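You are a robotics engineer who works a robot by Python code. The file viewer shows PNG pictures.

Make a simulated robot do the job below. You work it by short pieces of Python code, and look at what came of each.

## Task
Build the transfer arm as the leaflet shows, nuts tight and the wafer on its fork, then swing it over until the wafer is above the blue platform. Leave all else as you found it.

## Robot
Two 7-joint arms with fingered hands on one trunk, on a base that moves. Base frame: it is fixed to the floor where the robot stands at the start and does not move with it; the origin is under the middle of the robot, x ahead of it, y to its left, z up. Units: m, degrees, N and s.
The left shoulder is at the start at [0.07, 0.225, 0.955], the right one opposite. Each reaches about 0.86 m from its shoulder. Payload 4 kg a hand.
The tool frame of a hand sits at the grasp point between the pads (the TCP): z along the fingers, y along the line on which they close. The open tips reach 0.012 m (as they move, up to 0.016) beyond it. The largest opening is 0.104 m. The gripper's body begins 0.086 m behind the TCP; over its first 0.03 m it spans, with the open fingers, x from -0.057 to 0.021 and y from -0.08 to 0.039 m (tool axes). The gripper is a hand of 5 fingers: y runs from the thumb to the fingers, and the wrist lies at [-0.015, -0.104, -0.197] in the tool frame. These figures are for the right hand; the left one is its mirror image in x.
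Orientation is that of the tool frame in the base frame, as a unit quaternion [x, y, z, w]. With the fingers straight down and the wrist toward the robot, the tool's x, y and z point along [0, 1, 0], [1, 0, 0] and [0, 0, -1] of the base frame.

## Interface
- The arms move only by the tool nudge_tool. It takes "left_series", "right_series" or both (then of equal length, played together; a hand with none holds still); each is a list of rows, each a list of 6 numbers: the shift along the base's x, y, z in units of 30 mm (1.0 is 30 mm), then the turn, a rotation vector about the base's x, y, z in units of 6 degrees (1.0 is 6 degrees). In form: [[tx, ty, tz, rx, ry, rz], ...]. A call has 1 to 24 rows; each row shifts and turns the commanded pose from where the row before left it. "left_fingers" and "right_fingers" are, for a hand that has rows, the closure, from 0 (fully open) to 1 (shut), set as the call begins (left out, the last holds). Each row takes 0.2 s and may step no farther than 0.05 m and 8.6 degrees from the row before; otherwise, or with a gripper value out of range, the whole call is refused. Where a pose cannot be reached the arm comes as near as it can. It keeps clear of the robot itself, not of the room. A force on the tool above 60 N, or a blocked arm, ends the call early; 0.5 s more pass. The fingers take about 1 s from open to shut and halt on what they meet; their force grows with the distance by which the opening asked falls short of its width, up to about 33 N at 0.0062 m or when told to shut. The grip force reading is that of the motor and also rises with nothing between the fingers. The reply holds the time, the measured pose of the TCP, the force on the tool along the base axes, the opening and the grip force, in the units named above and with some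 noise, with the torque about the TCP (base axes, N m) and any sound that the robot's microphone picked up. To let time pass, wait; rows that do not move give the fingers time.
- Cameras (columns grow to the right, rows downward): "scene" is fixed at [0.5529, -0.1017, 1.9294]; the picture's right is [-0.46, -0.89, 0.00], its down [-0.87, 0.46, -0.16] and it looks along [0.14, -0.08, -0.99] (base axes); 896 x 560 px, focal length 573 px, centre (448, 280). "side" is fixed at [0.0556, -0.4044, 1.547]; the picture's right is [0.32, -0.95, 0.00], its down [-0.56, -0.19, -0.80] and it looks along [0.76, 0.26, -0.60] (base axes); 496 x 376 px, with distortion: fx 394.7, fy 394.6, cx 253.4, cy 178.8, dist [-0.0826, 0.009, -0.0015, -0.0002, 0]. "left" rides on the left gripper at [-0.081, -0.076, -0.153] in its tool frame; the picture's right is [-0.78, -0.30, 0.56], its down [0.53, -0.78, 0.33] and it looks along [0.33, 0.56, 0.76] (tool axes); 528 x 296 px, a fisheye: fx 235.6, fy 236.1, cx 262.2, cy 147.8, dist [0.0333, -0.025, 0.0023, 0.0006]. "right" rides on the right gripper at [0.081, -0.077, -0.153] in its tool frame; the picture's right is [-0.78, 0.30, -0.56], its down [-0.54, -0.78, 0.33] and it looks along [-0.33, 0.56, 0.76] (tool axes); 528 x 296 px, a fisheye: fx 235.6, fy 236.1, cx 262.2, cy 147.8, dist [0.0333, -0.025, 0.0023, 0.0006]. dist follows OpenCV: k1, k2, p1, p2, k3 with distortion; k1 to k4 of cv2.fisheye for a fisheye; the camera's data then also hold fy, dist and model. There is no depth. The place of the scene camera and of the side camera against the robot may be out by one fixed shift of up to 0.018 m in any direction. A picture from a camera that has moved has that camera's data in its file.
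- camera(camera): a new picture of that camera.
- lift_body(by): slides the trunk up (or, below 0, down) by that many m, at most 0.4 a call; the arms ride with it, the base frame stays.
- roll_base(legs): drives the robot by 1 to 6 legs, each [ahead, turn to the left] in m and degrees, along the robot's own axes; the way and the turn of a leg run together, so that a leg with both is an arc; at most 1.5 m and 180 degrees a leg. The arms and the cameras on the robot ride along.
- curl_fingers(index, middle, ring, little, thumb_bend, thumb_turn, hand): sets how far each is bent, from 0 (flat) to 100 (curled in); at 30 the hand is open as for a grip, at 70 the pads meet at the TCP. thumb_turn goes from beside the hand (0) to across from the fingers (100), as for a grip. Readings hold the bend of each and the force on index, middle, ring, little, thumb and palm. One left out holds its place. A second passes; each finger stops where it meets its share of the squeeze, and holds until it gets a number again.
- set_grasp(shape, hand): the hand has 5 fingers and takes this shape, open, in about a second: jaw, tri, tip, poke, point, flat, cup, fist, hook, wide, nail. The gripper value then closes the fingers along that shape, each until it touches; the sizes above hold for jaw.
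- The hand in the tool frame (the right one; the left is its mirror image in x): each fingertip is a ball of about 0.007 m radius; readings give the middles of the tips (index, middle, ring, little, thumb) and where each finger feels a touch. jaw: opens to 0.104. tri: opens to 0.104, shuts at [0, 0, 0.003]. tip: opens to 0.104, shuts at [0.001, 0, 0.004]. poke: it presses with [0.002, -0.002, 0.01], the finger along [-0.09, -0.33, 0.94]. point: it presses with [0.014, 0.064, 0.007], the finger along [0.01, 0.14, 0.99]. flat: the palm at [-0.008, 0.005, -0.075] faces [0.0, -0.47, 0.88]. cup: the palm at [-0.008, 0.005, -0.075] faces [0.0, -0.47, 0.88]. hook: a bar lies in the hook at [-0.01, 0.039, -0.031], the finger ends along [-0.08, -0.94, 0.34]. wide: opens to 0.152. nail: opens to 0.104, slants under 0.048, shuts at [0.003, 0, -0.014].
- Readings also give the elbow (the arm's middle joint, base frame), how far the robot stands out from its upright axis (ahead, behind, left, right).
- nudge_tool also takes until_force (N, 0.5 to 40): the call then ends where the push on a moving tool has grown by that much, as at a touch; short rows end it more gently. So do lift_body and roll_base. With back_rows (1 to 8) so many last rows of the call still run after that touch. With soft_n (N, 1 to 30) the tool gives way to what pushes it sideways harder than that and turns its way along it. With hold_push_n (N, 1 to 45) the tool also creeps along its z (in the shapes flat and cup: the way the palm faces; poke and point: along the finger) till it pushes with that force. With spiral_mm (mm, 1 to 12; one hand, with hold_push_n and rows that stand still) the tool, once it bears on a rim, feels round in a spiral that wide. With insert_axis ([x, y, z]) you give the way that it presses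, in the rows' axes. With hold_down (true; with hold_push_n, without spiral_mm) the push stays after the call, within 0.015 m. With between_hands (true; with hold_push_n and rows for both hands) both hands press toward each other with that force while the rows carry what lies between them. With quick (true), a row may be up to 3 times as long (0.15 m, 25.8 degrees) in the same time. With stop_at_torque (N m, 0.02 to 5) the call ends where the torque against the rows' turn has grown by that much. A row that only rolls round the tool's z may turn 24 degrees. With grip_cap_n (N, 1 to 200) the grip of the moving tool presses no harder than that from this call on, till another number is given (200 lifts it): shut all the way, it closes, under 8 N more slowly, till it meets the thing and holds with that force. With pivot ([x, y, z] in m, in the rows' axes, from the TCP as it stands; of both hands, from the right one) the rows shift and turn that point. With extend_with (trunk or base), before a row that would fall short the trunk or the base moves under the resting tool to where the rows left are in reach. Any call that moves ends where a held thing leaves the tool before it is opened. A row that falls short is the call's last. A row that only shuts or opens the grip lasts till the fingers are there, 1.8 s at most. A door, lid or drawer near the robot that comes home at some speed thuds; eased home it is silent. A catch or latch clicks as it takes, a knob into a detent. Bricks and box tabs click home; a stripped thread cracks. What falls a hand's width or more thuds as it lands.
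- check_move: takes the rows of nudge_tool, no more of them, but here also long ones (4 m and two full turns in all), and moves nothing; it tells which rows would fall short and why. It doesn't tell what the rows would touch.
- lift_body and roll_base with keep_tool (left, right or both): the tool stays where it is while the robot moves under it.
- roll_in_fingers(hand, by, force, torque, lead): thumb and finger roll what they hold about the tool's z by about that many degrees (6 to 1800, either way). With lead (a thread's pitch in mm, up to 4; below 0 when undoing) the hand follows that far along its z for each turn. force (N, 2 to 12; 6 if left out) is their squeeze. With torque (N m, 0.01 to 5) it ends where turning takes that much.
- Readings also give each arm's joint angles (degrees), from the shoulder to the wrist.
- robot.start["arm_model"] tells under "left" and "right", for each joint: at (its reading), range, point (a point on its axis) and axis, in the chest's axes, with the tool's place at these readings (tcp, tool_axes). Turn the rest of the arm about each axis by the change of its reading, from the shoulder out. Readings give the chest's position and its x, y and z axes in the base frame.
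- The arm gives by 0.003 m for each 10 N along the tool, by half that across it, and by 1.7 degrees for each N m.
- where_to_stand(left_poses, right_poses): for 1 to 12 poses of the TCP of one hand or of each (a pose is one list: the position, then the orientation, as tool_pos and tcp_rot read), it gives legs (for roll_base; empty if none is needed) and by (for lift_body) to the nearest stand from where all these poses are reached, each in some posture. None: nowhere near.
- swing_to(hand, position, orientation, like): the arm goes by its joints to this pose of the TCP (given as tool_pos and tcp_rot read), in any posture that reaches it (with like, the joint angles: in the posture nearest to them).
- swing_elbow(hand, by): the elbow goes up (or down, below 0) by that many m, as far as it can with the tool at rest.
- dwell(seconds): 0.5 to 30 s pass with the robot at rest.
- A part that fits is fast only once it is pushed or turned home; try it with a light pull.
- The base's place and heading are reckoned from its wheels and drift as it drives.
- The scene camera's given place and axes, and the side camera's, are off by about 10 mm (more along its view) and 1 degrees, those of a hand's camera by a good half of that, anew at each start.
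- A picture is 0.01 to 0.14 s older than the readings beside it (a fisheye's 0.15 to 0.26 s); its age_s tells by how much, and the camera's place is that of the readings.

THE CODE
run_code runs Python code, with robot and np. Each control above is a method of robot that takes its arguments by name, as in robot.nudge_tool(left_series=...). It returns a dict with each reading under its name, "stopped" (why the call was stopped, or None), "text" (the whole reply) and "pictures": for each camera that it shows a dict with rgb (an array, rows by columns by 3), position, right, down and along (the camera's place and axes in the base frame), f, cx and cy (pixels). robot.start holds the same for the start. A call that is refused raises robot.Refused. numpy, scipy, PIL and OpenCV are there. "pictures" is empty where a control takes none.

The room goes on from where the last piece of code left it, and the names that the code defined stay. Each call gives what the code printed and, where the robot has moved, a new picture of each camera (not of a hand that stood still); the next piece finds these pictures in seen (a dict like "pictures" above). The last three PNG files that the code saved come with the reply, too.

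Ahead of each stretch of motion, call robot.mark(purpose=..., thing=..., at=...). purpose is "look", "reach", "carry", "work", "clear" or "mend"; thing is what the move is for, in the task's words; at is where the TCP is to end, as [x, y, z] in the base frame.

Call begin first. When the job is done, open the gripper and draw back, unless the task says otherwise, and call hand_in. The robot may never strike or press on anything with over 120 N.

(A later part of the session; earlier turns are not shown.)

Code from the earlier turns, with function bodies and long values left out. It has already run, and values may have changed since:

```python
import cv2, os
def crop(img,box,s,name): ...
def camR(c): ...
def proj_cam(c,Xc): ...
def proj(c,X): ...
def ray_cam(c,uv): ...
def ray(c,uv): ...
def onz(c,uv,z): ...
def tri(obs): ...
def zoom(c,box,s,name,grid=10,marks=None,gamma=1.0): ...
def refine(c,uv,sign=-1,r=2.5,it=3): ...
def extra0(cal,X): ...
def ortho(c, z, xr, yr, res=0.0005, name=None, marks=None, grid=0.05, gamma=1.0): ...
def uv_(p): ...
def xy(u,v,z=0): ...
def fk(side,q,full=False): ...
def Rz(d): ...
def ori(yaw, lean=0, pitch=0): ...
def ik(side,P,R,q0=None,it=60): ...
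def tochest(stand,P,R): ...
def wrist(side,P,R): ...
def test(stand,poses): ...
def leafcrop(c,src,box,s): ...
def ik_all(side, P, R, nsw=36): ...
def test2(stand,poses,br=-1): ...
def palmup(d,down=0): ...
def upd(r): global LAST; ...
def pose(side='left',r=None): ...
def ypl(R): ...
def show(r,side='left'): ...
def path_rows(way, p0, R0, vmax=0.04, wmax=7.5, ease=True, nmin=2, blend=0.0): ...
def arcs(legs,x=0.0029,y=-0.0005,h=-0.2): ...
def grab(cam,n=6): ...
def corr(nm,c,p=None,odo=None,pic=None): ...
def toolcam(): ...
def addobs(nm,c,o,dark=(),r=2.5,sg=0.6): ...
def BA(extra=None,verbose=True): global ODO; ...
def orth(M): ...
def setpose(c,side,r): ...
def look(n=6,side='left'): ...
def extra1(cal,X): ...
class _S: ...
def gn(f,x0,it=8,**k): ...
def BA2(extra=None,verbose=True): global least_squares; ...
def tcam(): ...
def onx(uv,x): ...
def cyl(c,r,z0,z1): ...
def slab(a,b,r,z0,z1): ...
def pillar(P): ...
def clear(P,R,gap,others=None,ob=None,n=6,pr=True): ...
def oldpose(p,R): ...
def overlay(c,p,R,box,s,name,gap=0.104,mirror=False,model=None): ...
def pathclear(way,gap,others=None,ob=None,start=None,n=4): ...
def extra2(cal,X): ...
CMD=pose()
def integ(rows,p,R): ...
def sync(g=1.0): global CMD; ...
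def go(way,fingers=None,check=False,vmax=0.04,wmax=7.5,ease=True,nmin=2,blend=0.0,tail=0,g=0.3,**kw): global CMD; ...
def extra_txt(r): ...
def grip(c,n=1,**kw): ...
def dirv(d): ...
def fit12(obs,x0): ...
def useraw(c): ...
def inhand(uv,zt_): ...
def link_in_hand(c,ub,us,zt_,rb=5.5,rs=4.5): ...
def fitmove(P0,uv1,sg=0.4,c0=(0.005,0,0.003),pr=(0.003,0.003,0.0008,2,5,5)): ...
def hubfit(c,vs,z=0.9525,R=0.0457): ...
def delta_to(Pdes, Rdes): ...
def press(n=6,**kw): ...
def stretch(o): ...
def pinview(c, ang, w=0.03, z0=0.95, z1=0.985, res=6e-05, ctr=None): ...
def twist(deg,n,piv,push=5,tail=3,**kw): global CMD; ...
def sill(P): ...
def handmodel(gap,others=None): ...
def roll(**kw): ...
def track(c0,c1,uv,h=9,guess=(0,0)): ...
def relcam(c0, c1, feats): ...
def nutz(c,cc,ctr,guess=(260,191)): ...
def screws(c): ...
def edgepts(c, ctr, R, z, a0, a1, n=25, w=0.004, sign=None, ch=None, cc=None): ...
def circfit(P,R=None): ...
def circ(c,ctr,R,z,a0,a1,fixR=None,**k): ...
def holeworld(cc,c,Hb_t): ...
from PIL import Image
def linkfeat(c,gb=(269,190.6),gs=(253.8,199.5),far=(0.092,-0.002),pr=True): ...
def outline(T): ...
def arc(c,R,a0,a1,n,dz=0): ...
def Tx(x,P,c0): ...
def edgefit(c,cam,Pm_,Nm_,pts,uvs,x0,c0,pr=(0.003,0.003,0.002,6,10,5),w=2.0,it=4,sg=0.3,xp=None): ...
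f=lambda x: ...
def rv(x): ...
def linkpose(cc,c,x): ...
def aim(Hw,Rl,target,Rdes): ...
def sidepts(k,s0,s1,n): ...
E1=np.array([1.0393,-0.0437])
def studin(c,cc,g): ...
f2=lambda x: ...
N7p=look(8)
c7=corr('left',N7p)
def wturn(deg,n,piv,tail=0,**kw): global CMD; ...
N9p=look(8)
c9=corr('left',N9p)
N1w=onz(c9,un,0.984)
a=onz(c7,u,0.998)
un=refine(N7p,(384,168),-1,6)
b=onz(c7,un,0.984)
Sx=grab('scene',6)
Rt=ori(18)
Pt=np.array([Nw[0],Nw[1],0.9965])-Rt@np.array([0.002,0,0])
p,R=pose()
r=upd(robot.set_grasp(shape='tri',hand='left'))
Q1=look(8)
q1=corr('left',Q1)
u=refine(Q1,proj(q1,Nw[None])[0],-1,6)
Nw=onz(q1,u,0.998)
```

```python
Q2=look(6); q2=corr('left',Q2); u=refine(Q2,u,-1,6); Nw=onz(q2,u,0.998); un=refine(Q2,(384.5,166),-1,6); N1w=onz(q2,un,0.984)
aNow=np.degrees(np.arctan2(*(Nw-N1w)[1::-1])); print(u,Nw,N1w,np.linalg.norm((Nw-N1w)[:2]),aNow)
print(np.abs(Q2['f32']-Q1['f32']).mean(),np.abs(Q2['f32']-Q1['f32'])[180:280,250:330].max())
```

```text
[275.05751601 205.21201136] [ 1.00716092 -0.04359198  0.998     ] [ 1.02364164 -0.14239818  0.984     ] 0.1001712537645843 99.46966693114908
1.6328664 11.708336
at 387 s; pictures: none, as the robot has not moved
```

```python
Pt=np.array([Nw[0],Nw[1],0.9965])-Rt@np.array([0.0015,0.0008,0])
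t=delta_to(Pt,Rt)
r=go([(t[0]+[0,0,0.016],t[1]),t],fingers=0.55,vmax=0.006,tail=1)
print(r['left_fingertips'])
Q3=look(6); q3=corr('left',Q3); u=refine(Q3,proj(q3,Nw[None])[0],-1,6); print(u,onz(q3,u,0.998),inhand(u,pose()[0][2]-0.998))
zoom(Q3,(200,140,320,250),8,'a.png',grid=10,gamma=0.8)
```

```text
t 390.7 stop: None | pos [ 1.0081 -0.0457  0.9976] yaw/lean/pitch [17.98 -0.07  0.09] F [0.7, -0.1, -0.5] M [0.0, -0.05, 0.01] gap 0.0459 grip 0.1
   q [32.1, 54.6, -41.9, 92.7, 25.2, -74.3, 72.6] elbow [0.6832, 0.1579, 1.2181] ff [0.1, 0.0, 0.0, 0.1, 0.0, 0.1] chest z 1.3804
   meas-cmd mm [ 0.6 -1.3  0.7] deg [-0.22 -0.08 -0.06]
   > left joints allow a turn about the tool's z of: [140.0, -120.0]
[[-0.0097, 0.0297, 0.0041], [0.0088, 0.0299, 0.0038], [0.0248, -0.0067, -0.0547], [0.0358, -0.0087, -0.0603], [0.0001, -0.0311, 0.0036]]
[258.30539542 192.87837362] [ 1.00892776 -0.04296694  0.998     ] [ 0.00234166  0.00162885 -0.0004    ]
at 391 s; pictures: scene, left, side, a.png
```

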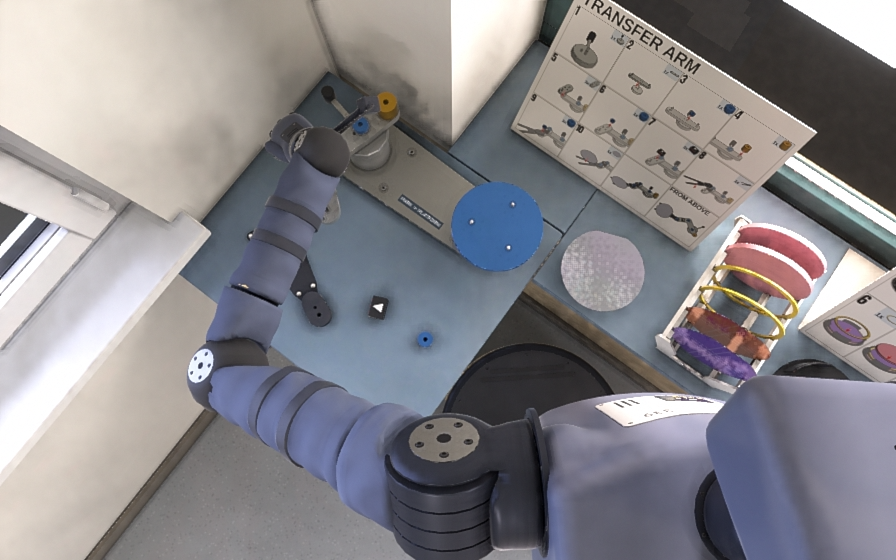

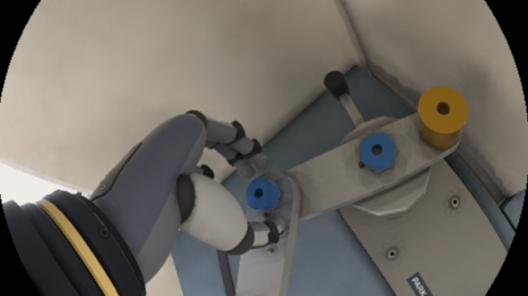

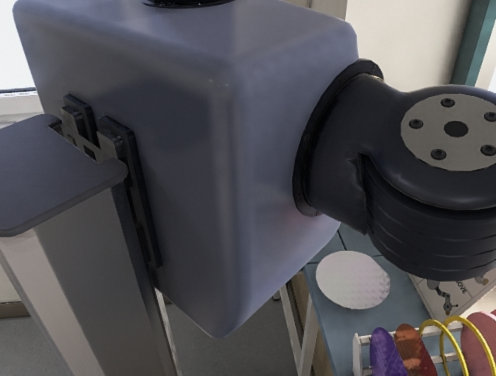

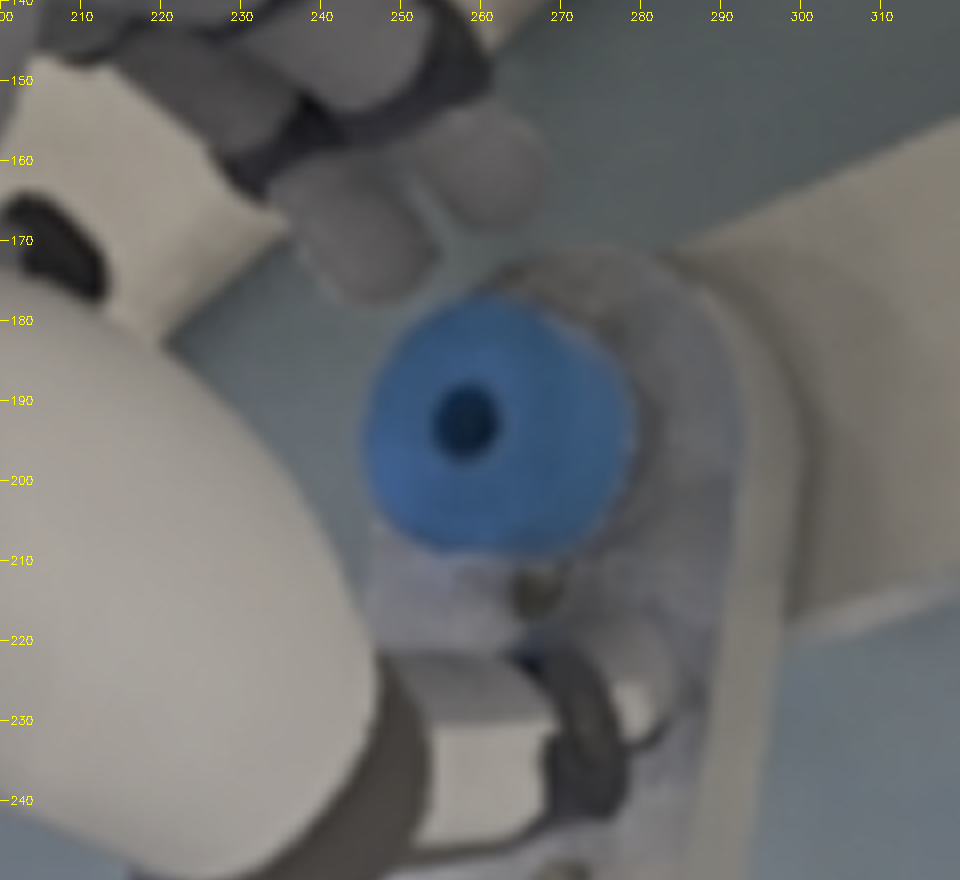

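```python
p,R=pose()
r=go([(CMD[0]+R[:,0]*0.0014+[0,0,-0.0018],CMD[1])],fingers=1.0,nmin=1,ease=False,tail=5,grip_cap_n=16)
print(r['left_fingertips'],r['left_touch'])
Q4=look(6); q4=corr('left',Q4); u=refine(Q4,u,-1,6); Nw=onz(q4,u,0.998); un=refine(Q4,(377,149.5),-1,6); N1w=onz(q4,un,0.984)
aNow=np.degrees(np.arctan2(*(Nw-N1w)[1::-1])); print(u,Nw,N1w,np.linalg.norm((Nw-N1w)[:2]),aNow)
zoom(Q4,(200,140,320,250),8,'a.png',grid=10,gamma=0.8)
```

```text
t 392.5 stop: None | pos [ 1.0068 -0.0443  0.9953] yaw/lean/pitch [17.98 -0.07  0.09] F [1.7, -0.3, -0.2] M [0.01, -0.07, 0.01] gap 0.0234 grip 11.6
   q [31.8, 54.6, -41.9, 92.6, 25.0, -73.9, 72.7] elbow [0.6848, 0.1557, 1.2167] ff [5.8, 4.5, 0.0, 0.0, 8.7, 0.0] chest z 1.3804
   meas-cmd mm [-0.5 -0.9  0. ] deg [-0.15 -0.06 -0.04]
   > left_mean force: [0.98, 0.03, 0.31]
   > left_touch: [[-0.0064, 0.0132, 0.0035], [0.0074, 0.0136, 0.003], -, -, [-0.0009, -0.013, 0.0016]]
   > left joints allow a turn about the tool's z of: [140.0, -120.0]
[[-0.0084, 0.0157, 0.0046], [0.0086, 0.0178, 0.0025], [0.0247, -0.0071, -0.0583], [0.0353, -0.0086, -0.0657], [0.0001, -0.0184, 0.0016]] [[-0.0064, 0.0132, 0.0035], [0.0074, 0.0136, 0.003], None, None, [-0.0009, -0.013, 0.0016]]
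[257.72591105 191.99589209] [ 1.00775357 -0.04256869  0.998     ] [ 1.02462493 -0.14174919  0.984     ] 0.10060523389439499 99.65404439615313
at 393 s; pictures: scene, left, side, a.png
```

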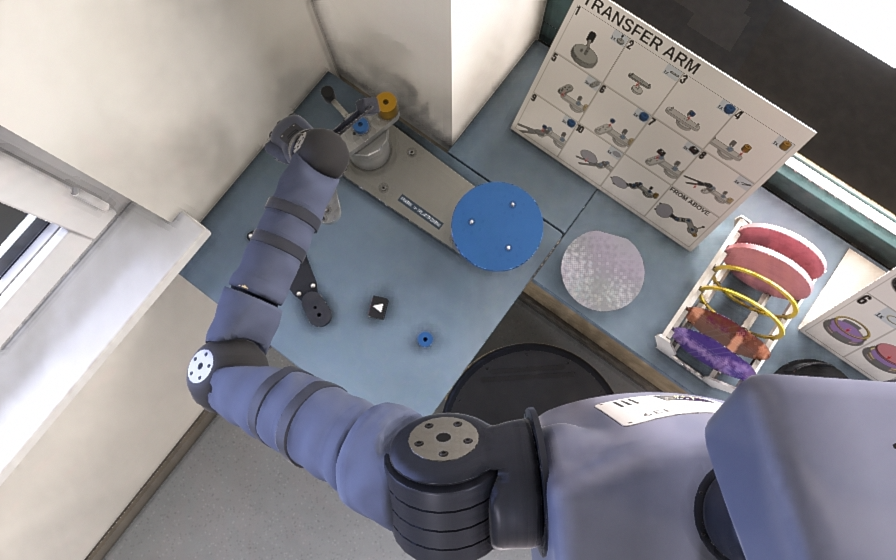

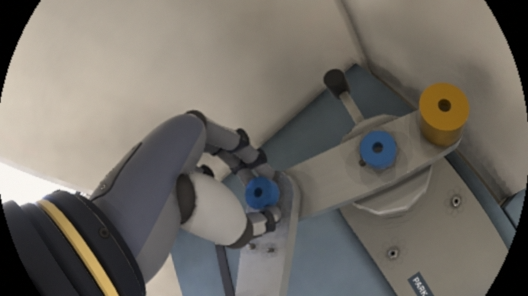

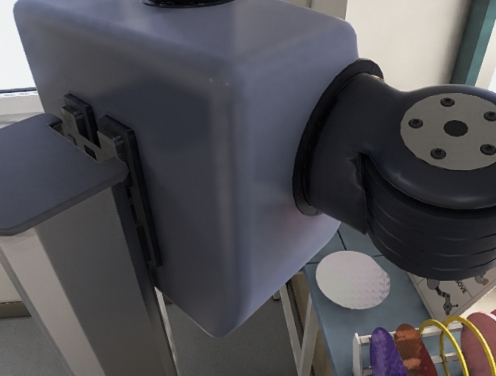

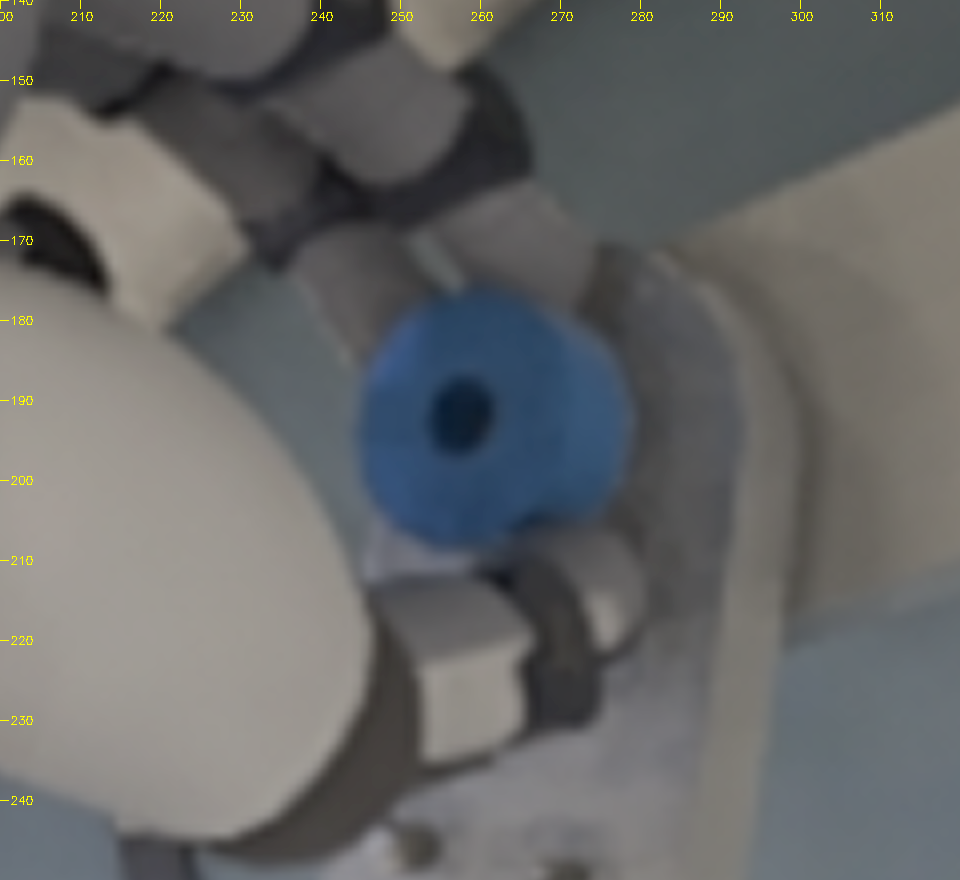

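```python
r=wturn(-18.0,8,np.array([N1w[0],N1w[1],CMD[0][2]]),tail=2,until_force=6)
print(r['left_fingertips'],r['left_touch'])
Q5=look(6); q5=corr('left',Q5); u=refine(Q5,u,-1,6); Nw=onz(q5,u,0.998); un=refine(Q5,un,-1,6); N1w=onz(q5,un,0.984)
aNow=np.degrees(np.arctan2(*(Nw-N1w)[1::-1])); print(u,Nw,N1w,np.linalg.norm((Nw-N1w)[:2]),aNow)
zoom(Q5,(200,140,320,250),8,'a.png',grid=10,gamma=0.8)
```

```text
t 394.7 stop: None | pos [ 1.039  -0.0448  0.9951] yaw/lean/pitch [ 0.16 -0.08  0.08] F [-1.0, -0.4, 1.1] M [0.01, 0.03, -0.04] gap 0.0207 grip 15.8
   q [34.6, 56.1, -42.9, 84.9, 34.8, -58.8, 50.8] elbow [0.6901, 0.161, 1.229] ff [7.3, 6.3, 0.1, 0.0, 14.3, 0.1] chest z 1.3804
   > left_mean force: [0.1, 0.15, 1.18]
   > left_touch: [[-0.0086, 0.0124, 0.0036], [0.0071, 0.0119, 0.0041], -, -, [0.0008, -0.0143, 0.0031]]
   > left joints allow a turn about the tool's z of: [100.0, -110.0]
   > heard: click
[[-0.0084, 0.0157, 0.0046], [0.0088, 0.0171, 0.0042], [0.0253, -0.0058, -0.0647], [0.037, -0.006, -0.07], [-0.0004, -0.0192, 0.003]] [[-0.0086, 0.0124, 0.0036], [0.0071, 0.0119, 0.0041], None, None, [0.0008, -0.0143, 0.0031]]
[257.79790962 193.04866091] [ 1.039462   -0.04330582  0.998     ] [ 1.02554512 -0.14292722  0.984     ] 0.10058878562724023 82.04737839693277
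at 395 s; pictures: scene, left, side, a.png
```

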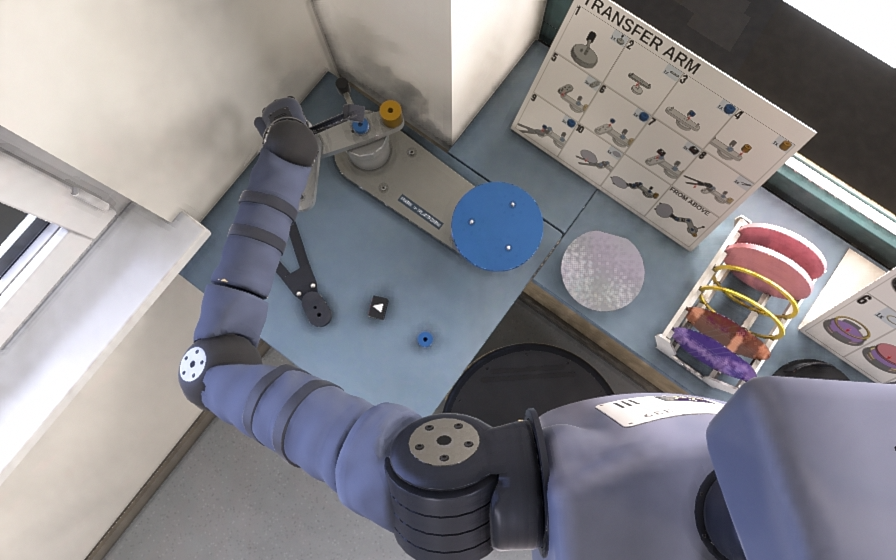

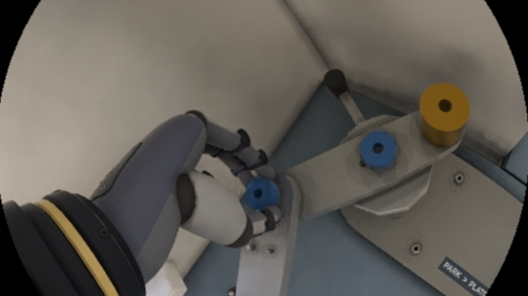

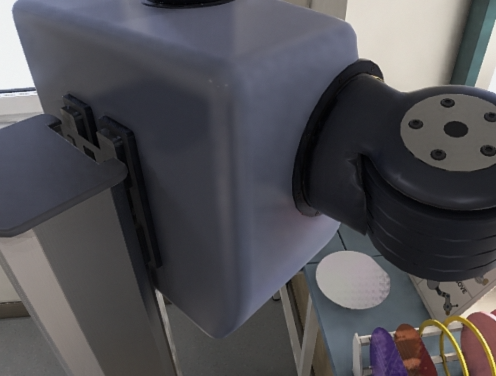

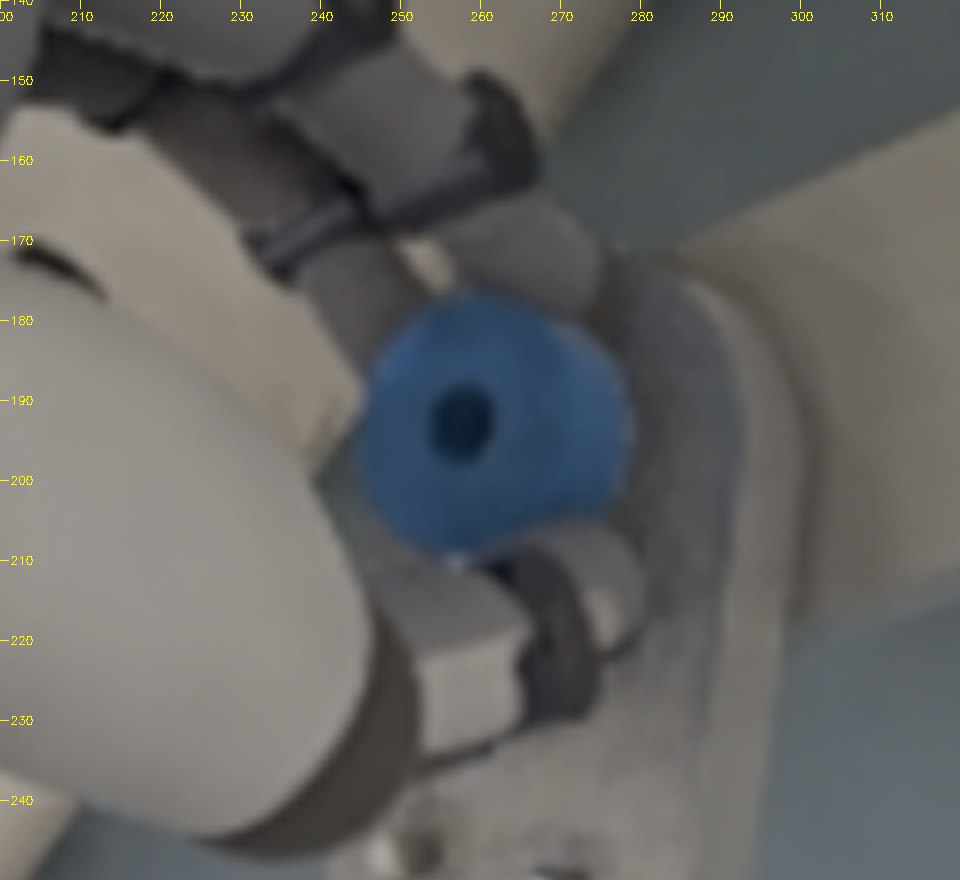

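```python
robot.mark(purpose='work',thing='blue nut',at=[float(x) for x in CMD[0]])
p,R=pose(); piv=CMD[0]+R[:,1]*(-0.0003)
r=wturn(-24,12,piv,stop_at_torque=0.32,grip_cap_n=18)
print(r['left_fingertips'],r['left_touch'])
Q6=look(6); q6=corr('left',Q6); u=refine(Q6,u,-1,6); print(u,onz(q6,u,0.998))
zoom(Q6,(200,140,320,250),8,'a.png',grid=10,gamma=0.8)
```

```text
t 399.0 stop: None | pos [ 1.0387 -0.0446  0.9948] yaw/lean/pitch [-23.51  -0.41  -0.  ] F [-1.3, 1.7, 0.4] M [0.05, 0.01, 0.31] gap 0.021 grip 18.4
   q [36.7, 60.2, -46.6, 80.5, 56.4, -45.0, 17.9] elbow [0.6908, 0.1746, 1.2494] ff [8.1, 11.4, 0.0, 0.0, 18.2, 0.0] chest z 1.3814
   > left_touch: [[-0.0055, 0.0114, 0.0042], [0.0069, 0.0125, 0.0029], -, -, [-0.0012, -0.0132, 0.0022]]
   > left joints allow a turn about the tool's z of: [80.0, -140.0]
[[-0.0084, 0.0157, 0.0046], [0.0088, 0.0168, 0.0033], [0.0254, -0.0046, -0.0658], [0.037, -0.006, -0.07], [-0.002, -0.0179, 0.0019]] [[-0.0055, 0.0114, 0.0042], [0.0069, 0.0125, 0.0029], None, None, [-0.0012, -0.0132, 0.0022]]
[257.55683026 192.11374638] [ 1.04028026 -0.04392373  0.998     ]
at 399 s; pictures: scene, left, side, a.png
```

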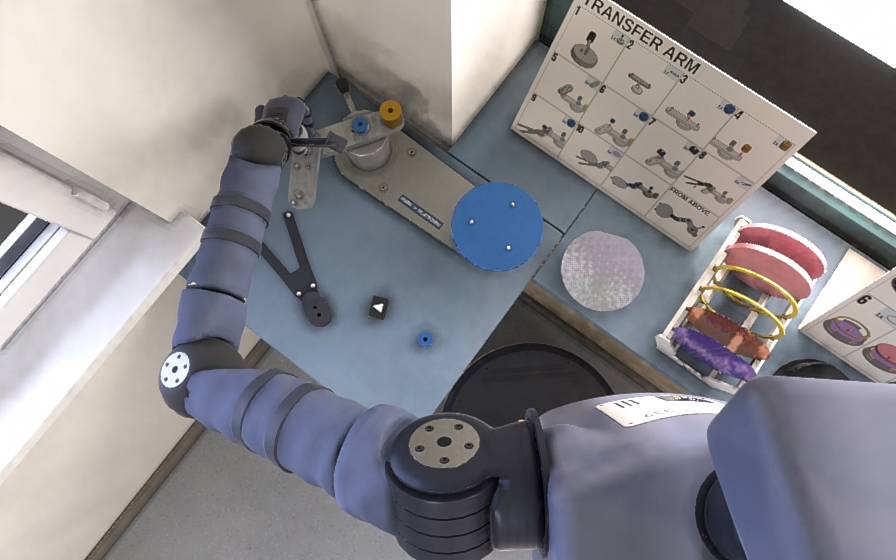

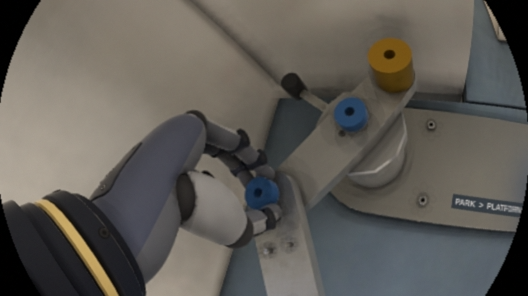

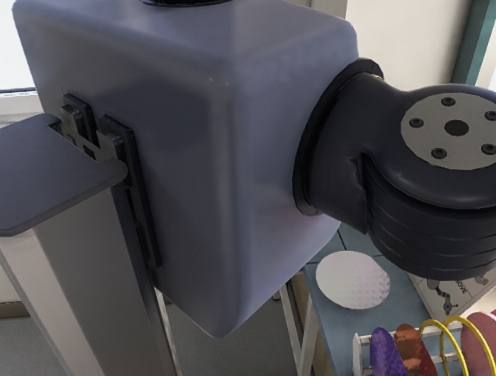

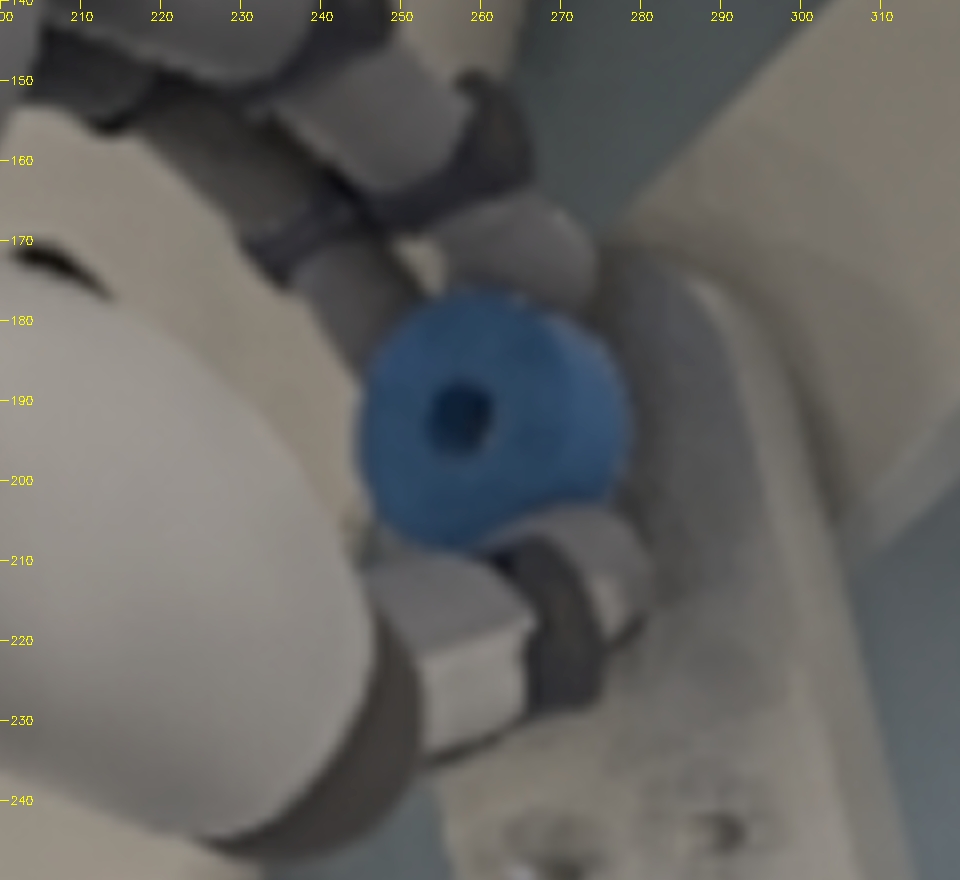

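```python
p,R=pose()
r=wturn(-9,6,CMD[0].copy(),stop_at_torque=0.06,grip_cap_n=23)
print(r['left_fingertips'],r['left_touch'])
Q7=look(6); q7=corr('left',Q7); u=refine(Q7,u,-1,6); print(u,onz(q7,u,0.998))
Image.fromarray(np.hstack([stretch(zoom(Q,(238,170,284,214),10,None,grid=0)) for Q in (Q5,Q6,Q7)])).save('a.png')
```

```text
t 400.4 stop: None | pos [ 1.0378 -0.0435  0.9952] yaw/lean/pitch [-32.51  -0.25   0.27] F [-1.5, -0.5, 0.6] M [-0.02, -0.02, 0.25] gap 0.0199 grip 22.8
   q [37.6, 60.5, -46.9, 77.4, 67.7, -43.0, 0.8] elbow [0.6902, 0.1776, 1.2539] ff [8.8, 13.2, 0.0, 0.1, 22.0, 0.0] chest z 1.3814
   > left_touch: [[-0.008, 0.012, 0.0026], [0.0071, 0.0133, 0.0034], -, -, [0.0004, -0.0134, 0.0018]]
   > left joints allow a turn about the tool's z of: [70.0, -150.0]
[[-0.0105, 0.0151, 0.0036], [0.0084, 0.0169, 0.0041], [0.0254, -0.0046, -0.0658], [0.037, -0.006, -0.07], [-0.0014, -0.0169, 0.0023]] [[-0.008, 0.012, 0.0026], [0.0071, 0.0133, 0.0034], None, None, [0.0004, -0.0134, 0.0018]]
[257.36670537 191.82079149] [ 1.04007331 -0.04309462  0.998     ]
at 400 s; pictures: scene, left, side, a.png
```

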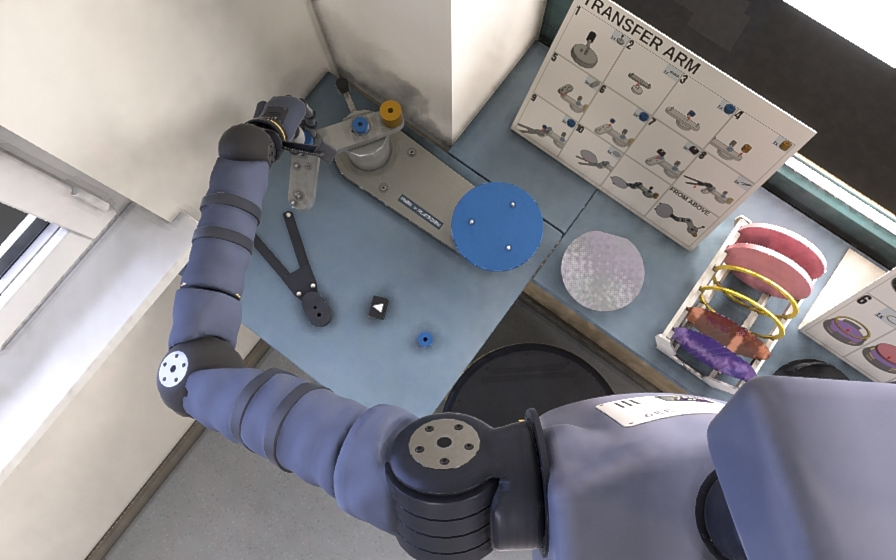

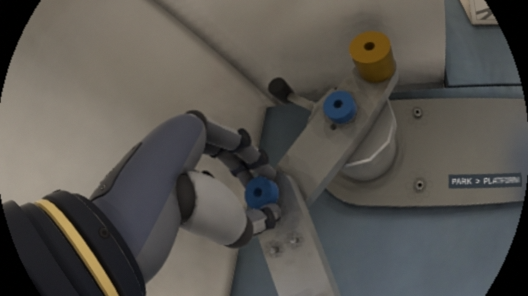

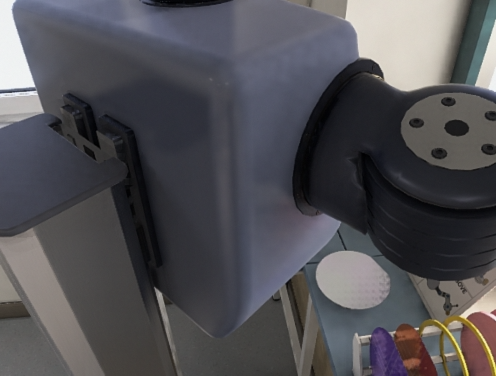

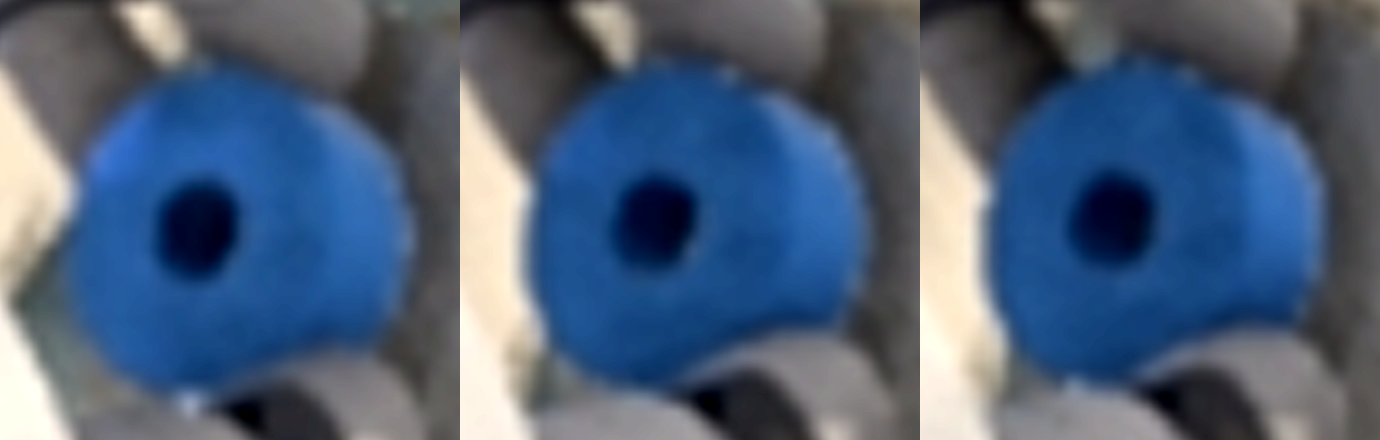

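```python
from scipy.optimize import brentq
print(Q7['keys'])
def nut2z(c,g2):
    cc=corr('left',c); u2=refine(c,g2,-1,6); g1=proj(cc,np.array([[1.025,-0.1422,0.984]]))[0]; u1=refine(c,refine(c,g1,-1,7),-1,6.5)
    a=onz(cc,u1,0.984); z=brentq(lambda z:np.linalg.norm((onz(cc,u2,z)-a)[:2])-0.1,0.95,1.05); b=onz(cc,u2,z)
    return np.round([z,np.degrees(np.arctan2(*(b-a)[1::-1])),*a[:2]],4)
for nm,g in [('N5p',(260,192.7)),('N6p',(260.8,192.6)),('N7p',(259.8,188)),('N8p',(257.7,191)),('N9p',(266,225.5)),('Q1',(275,205)),('Q3',(258,193)),('Q4',(257.7,192)),('Q5',(257.8,193)),('Q6',(257.5,192)),('Q7',(257.4,192))]:
    print(nm,nut2z(globals()[nm],g))
ms=[]
for i in range(6):
    rr=robot.camera(camera='left')
    if 'left_moment' in rr: ms.append(rr['left_moment'])
print(ms)
zoom(Q7,(200,60,440,296),4.5,'a.png',grid=10,gamma=0.7)
```

```text
['stopped', 'text', 'taken', 'pictures']
N5p [ 1.0045 81.3426  1.023  -0.1418]
N6p [ 0.9995 81.4564  1.0243 -0.1438]
N7p [ 0.9987 82.0218  1.0248 -0.1427]
N8p [ 0.9996 82.0086  1.0265 -0.1418]
N9p [ 0.9989 96.763   1.0257 -0.1403]
Q1 [ 0.9983 99.5579  1.0236 -0.1424]
Q3 [ 0.9988 99.6675  1.0255 -0.1421]
Q4 [ 0.999  99.8777  1.0246 -0.1417]
Q5 [ 0.9989 82.2191  1.0255 -0.1429]
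Q6 [ 0.9985 81.0898  1.0245 -0.1429]
Q7 [ 0.9995 80.255   1.0221 -0.1419]
[]
at 400 s; pictures: a.png
```

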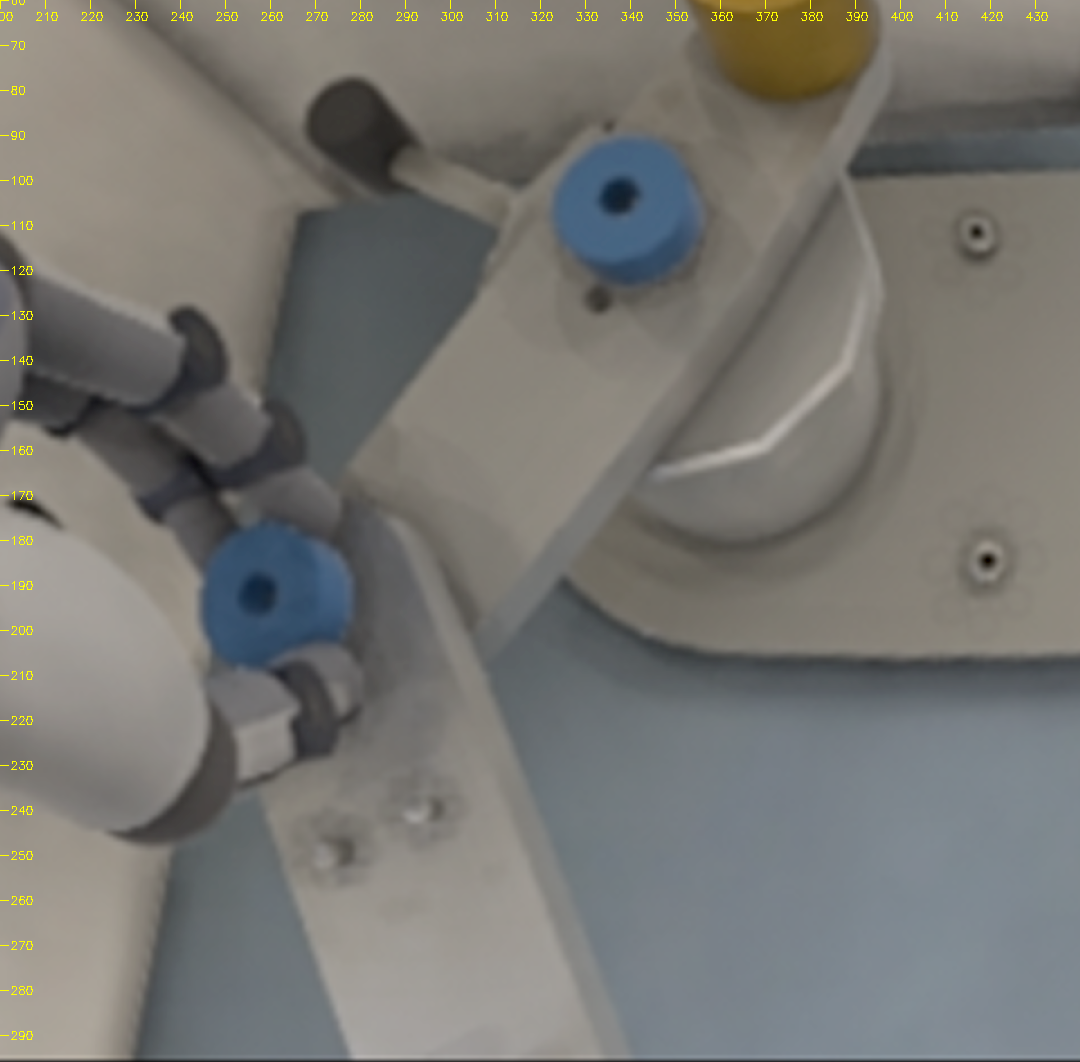

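```python
Q8=look(24)
ims=[]
for Q in (N7p,N9p,Q1,Q3,Q5,Q6,Q8):
    cc=corr('left',Q); g={id(N7p):(259.8,188),id(N9p):(266,225.5),id(Q1):(275,205)}.get(id(Q),(257.7,192)); C=onz(cc,refine(Q,g,-1,6),0.9988)
    xs=np.arange(0.026,-0.026,-0.00018); XX,YY=np.meshgrid(C[0]+xs,C[1]+xs,indexing='ij')
    uv=proj(cc,np.c_[XX.ravel(),YY.ravel(),np.full(XX.size,0.9988)]).astype(np.float32)
    o=cv2.remap(Q['f32'],uv[:,0].reshape(XX.shape),uv[:,1].reshape(XX.shape),cv2.INTER_CUBIC)
    b=(o[...,2]-o[...,0])/(o.sum(2)+10); b=np.clip(b/np.percentile(b,95),0,1)
    lum=o.mean(2); lum=np.clip((lum-np.percentile(lum,2))/(np.percentile(lum,90)-np.percentile(lum,2)),0,1)
    ims.append(np.vstack([b,lum]))
Image.fromarray((np.hstack(ims)*255).astype(np.uint8)).save('a.png')
```

```text
at 400 s; pictures: none, as the robot has not moved
```

View /a.png

```text
The path /a.png does not exist. Please provide a valid path.
```

```python
A=(np.vstack([np.hstack(ims[:4]),np.hstack(ims[4:]+[ims[0]*0])])*255).astype(np.uint8)
print(A.shape)
Image.fromarray(A).convert('RGB').save('cmp.png')
```

```text
(1156, 1156)
at 400 s; pictures: cmp.png
```

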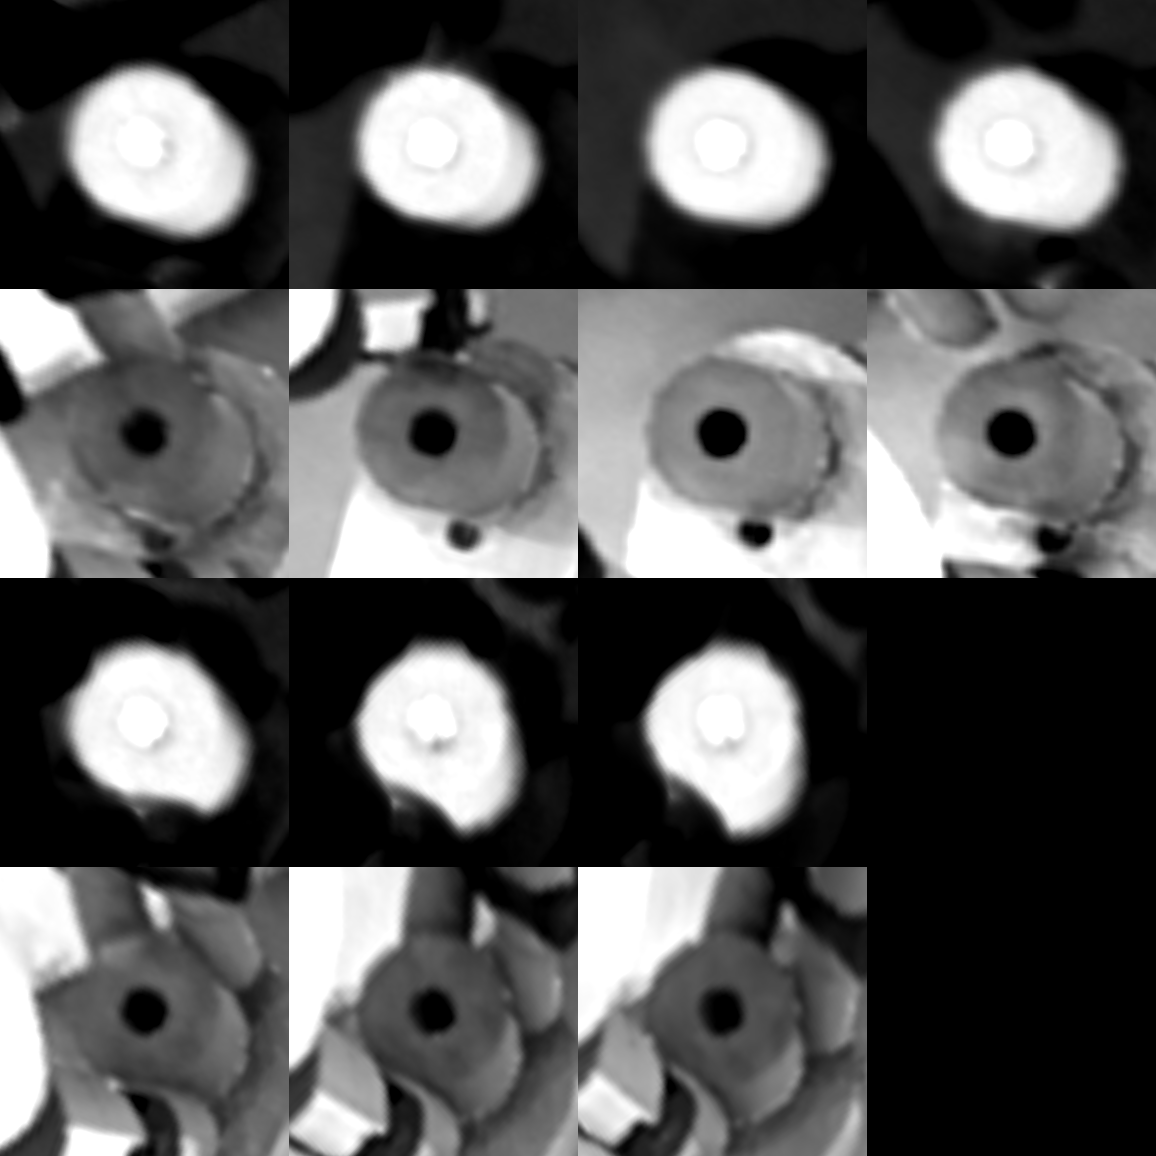

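```python
Sx=grab('scene',12)
zoom(Sx,(500,0,830,260),4,'leaf.png',grid=0)
zoom(Sx,(230,150,450,360),5,'s.png',grid=20,gamma=0.7)
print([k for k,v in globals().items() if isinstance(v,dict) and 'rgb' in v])
```

```text
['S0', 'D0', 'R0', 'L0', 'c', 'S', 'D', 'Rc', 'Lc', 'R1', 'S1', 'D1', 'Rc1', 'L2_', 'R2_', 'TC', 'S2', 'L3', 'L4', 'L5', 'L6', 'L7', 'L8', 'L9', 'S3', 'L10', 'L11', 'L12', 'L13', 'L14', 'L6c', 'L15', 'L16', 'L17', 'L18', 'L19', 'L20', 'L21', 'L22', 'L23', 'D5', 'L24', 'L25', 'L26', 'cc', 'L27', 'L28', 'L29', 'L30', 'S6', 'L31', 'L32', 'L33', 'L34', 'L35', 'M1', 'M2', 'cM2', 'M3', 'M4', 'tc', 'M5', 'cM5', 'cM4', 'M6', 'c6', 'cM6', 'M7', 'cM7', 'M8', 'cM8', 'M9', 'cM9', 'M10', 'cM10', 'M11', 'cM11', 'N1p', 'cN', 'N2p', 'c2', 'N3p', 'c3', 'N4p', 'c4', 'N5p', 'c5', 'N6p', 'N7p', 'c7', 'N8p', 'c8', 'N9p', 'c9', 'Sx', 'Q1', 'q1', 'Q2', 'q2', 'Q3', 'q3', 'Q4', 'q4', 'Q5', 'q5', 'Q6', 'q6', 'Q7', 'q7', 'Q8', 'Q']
at 400 s; pictures: leaf.png, s.png
```

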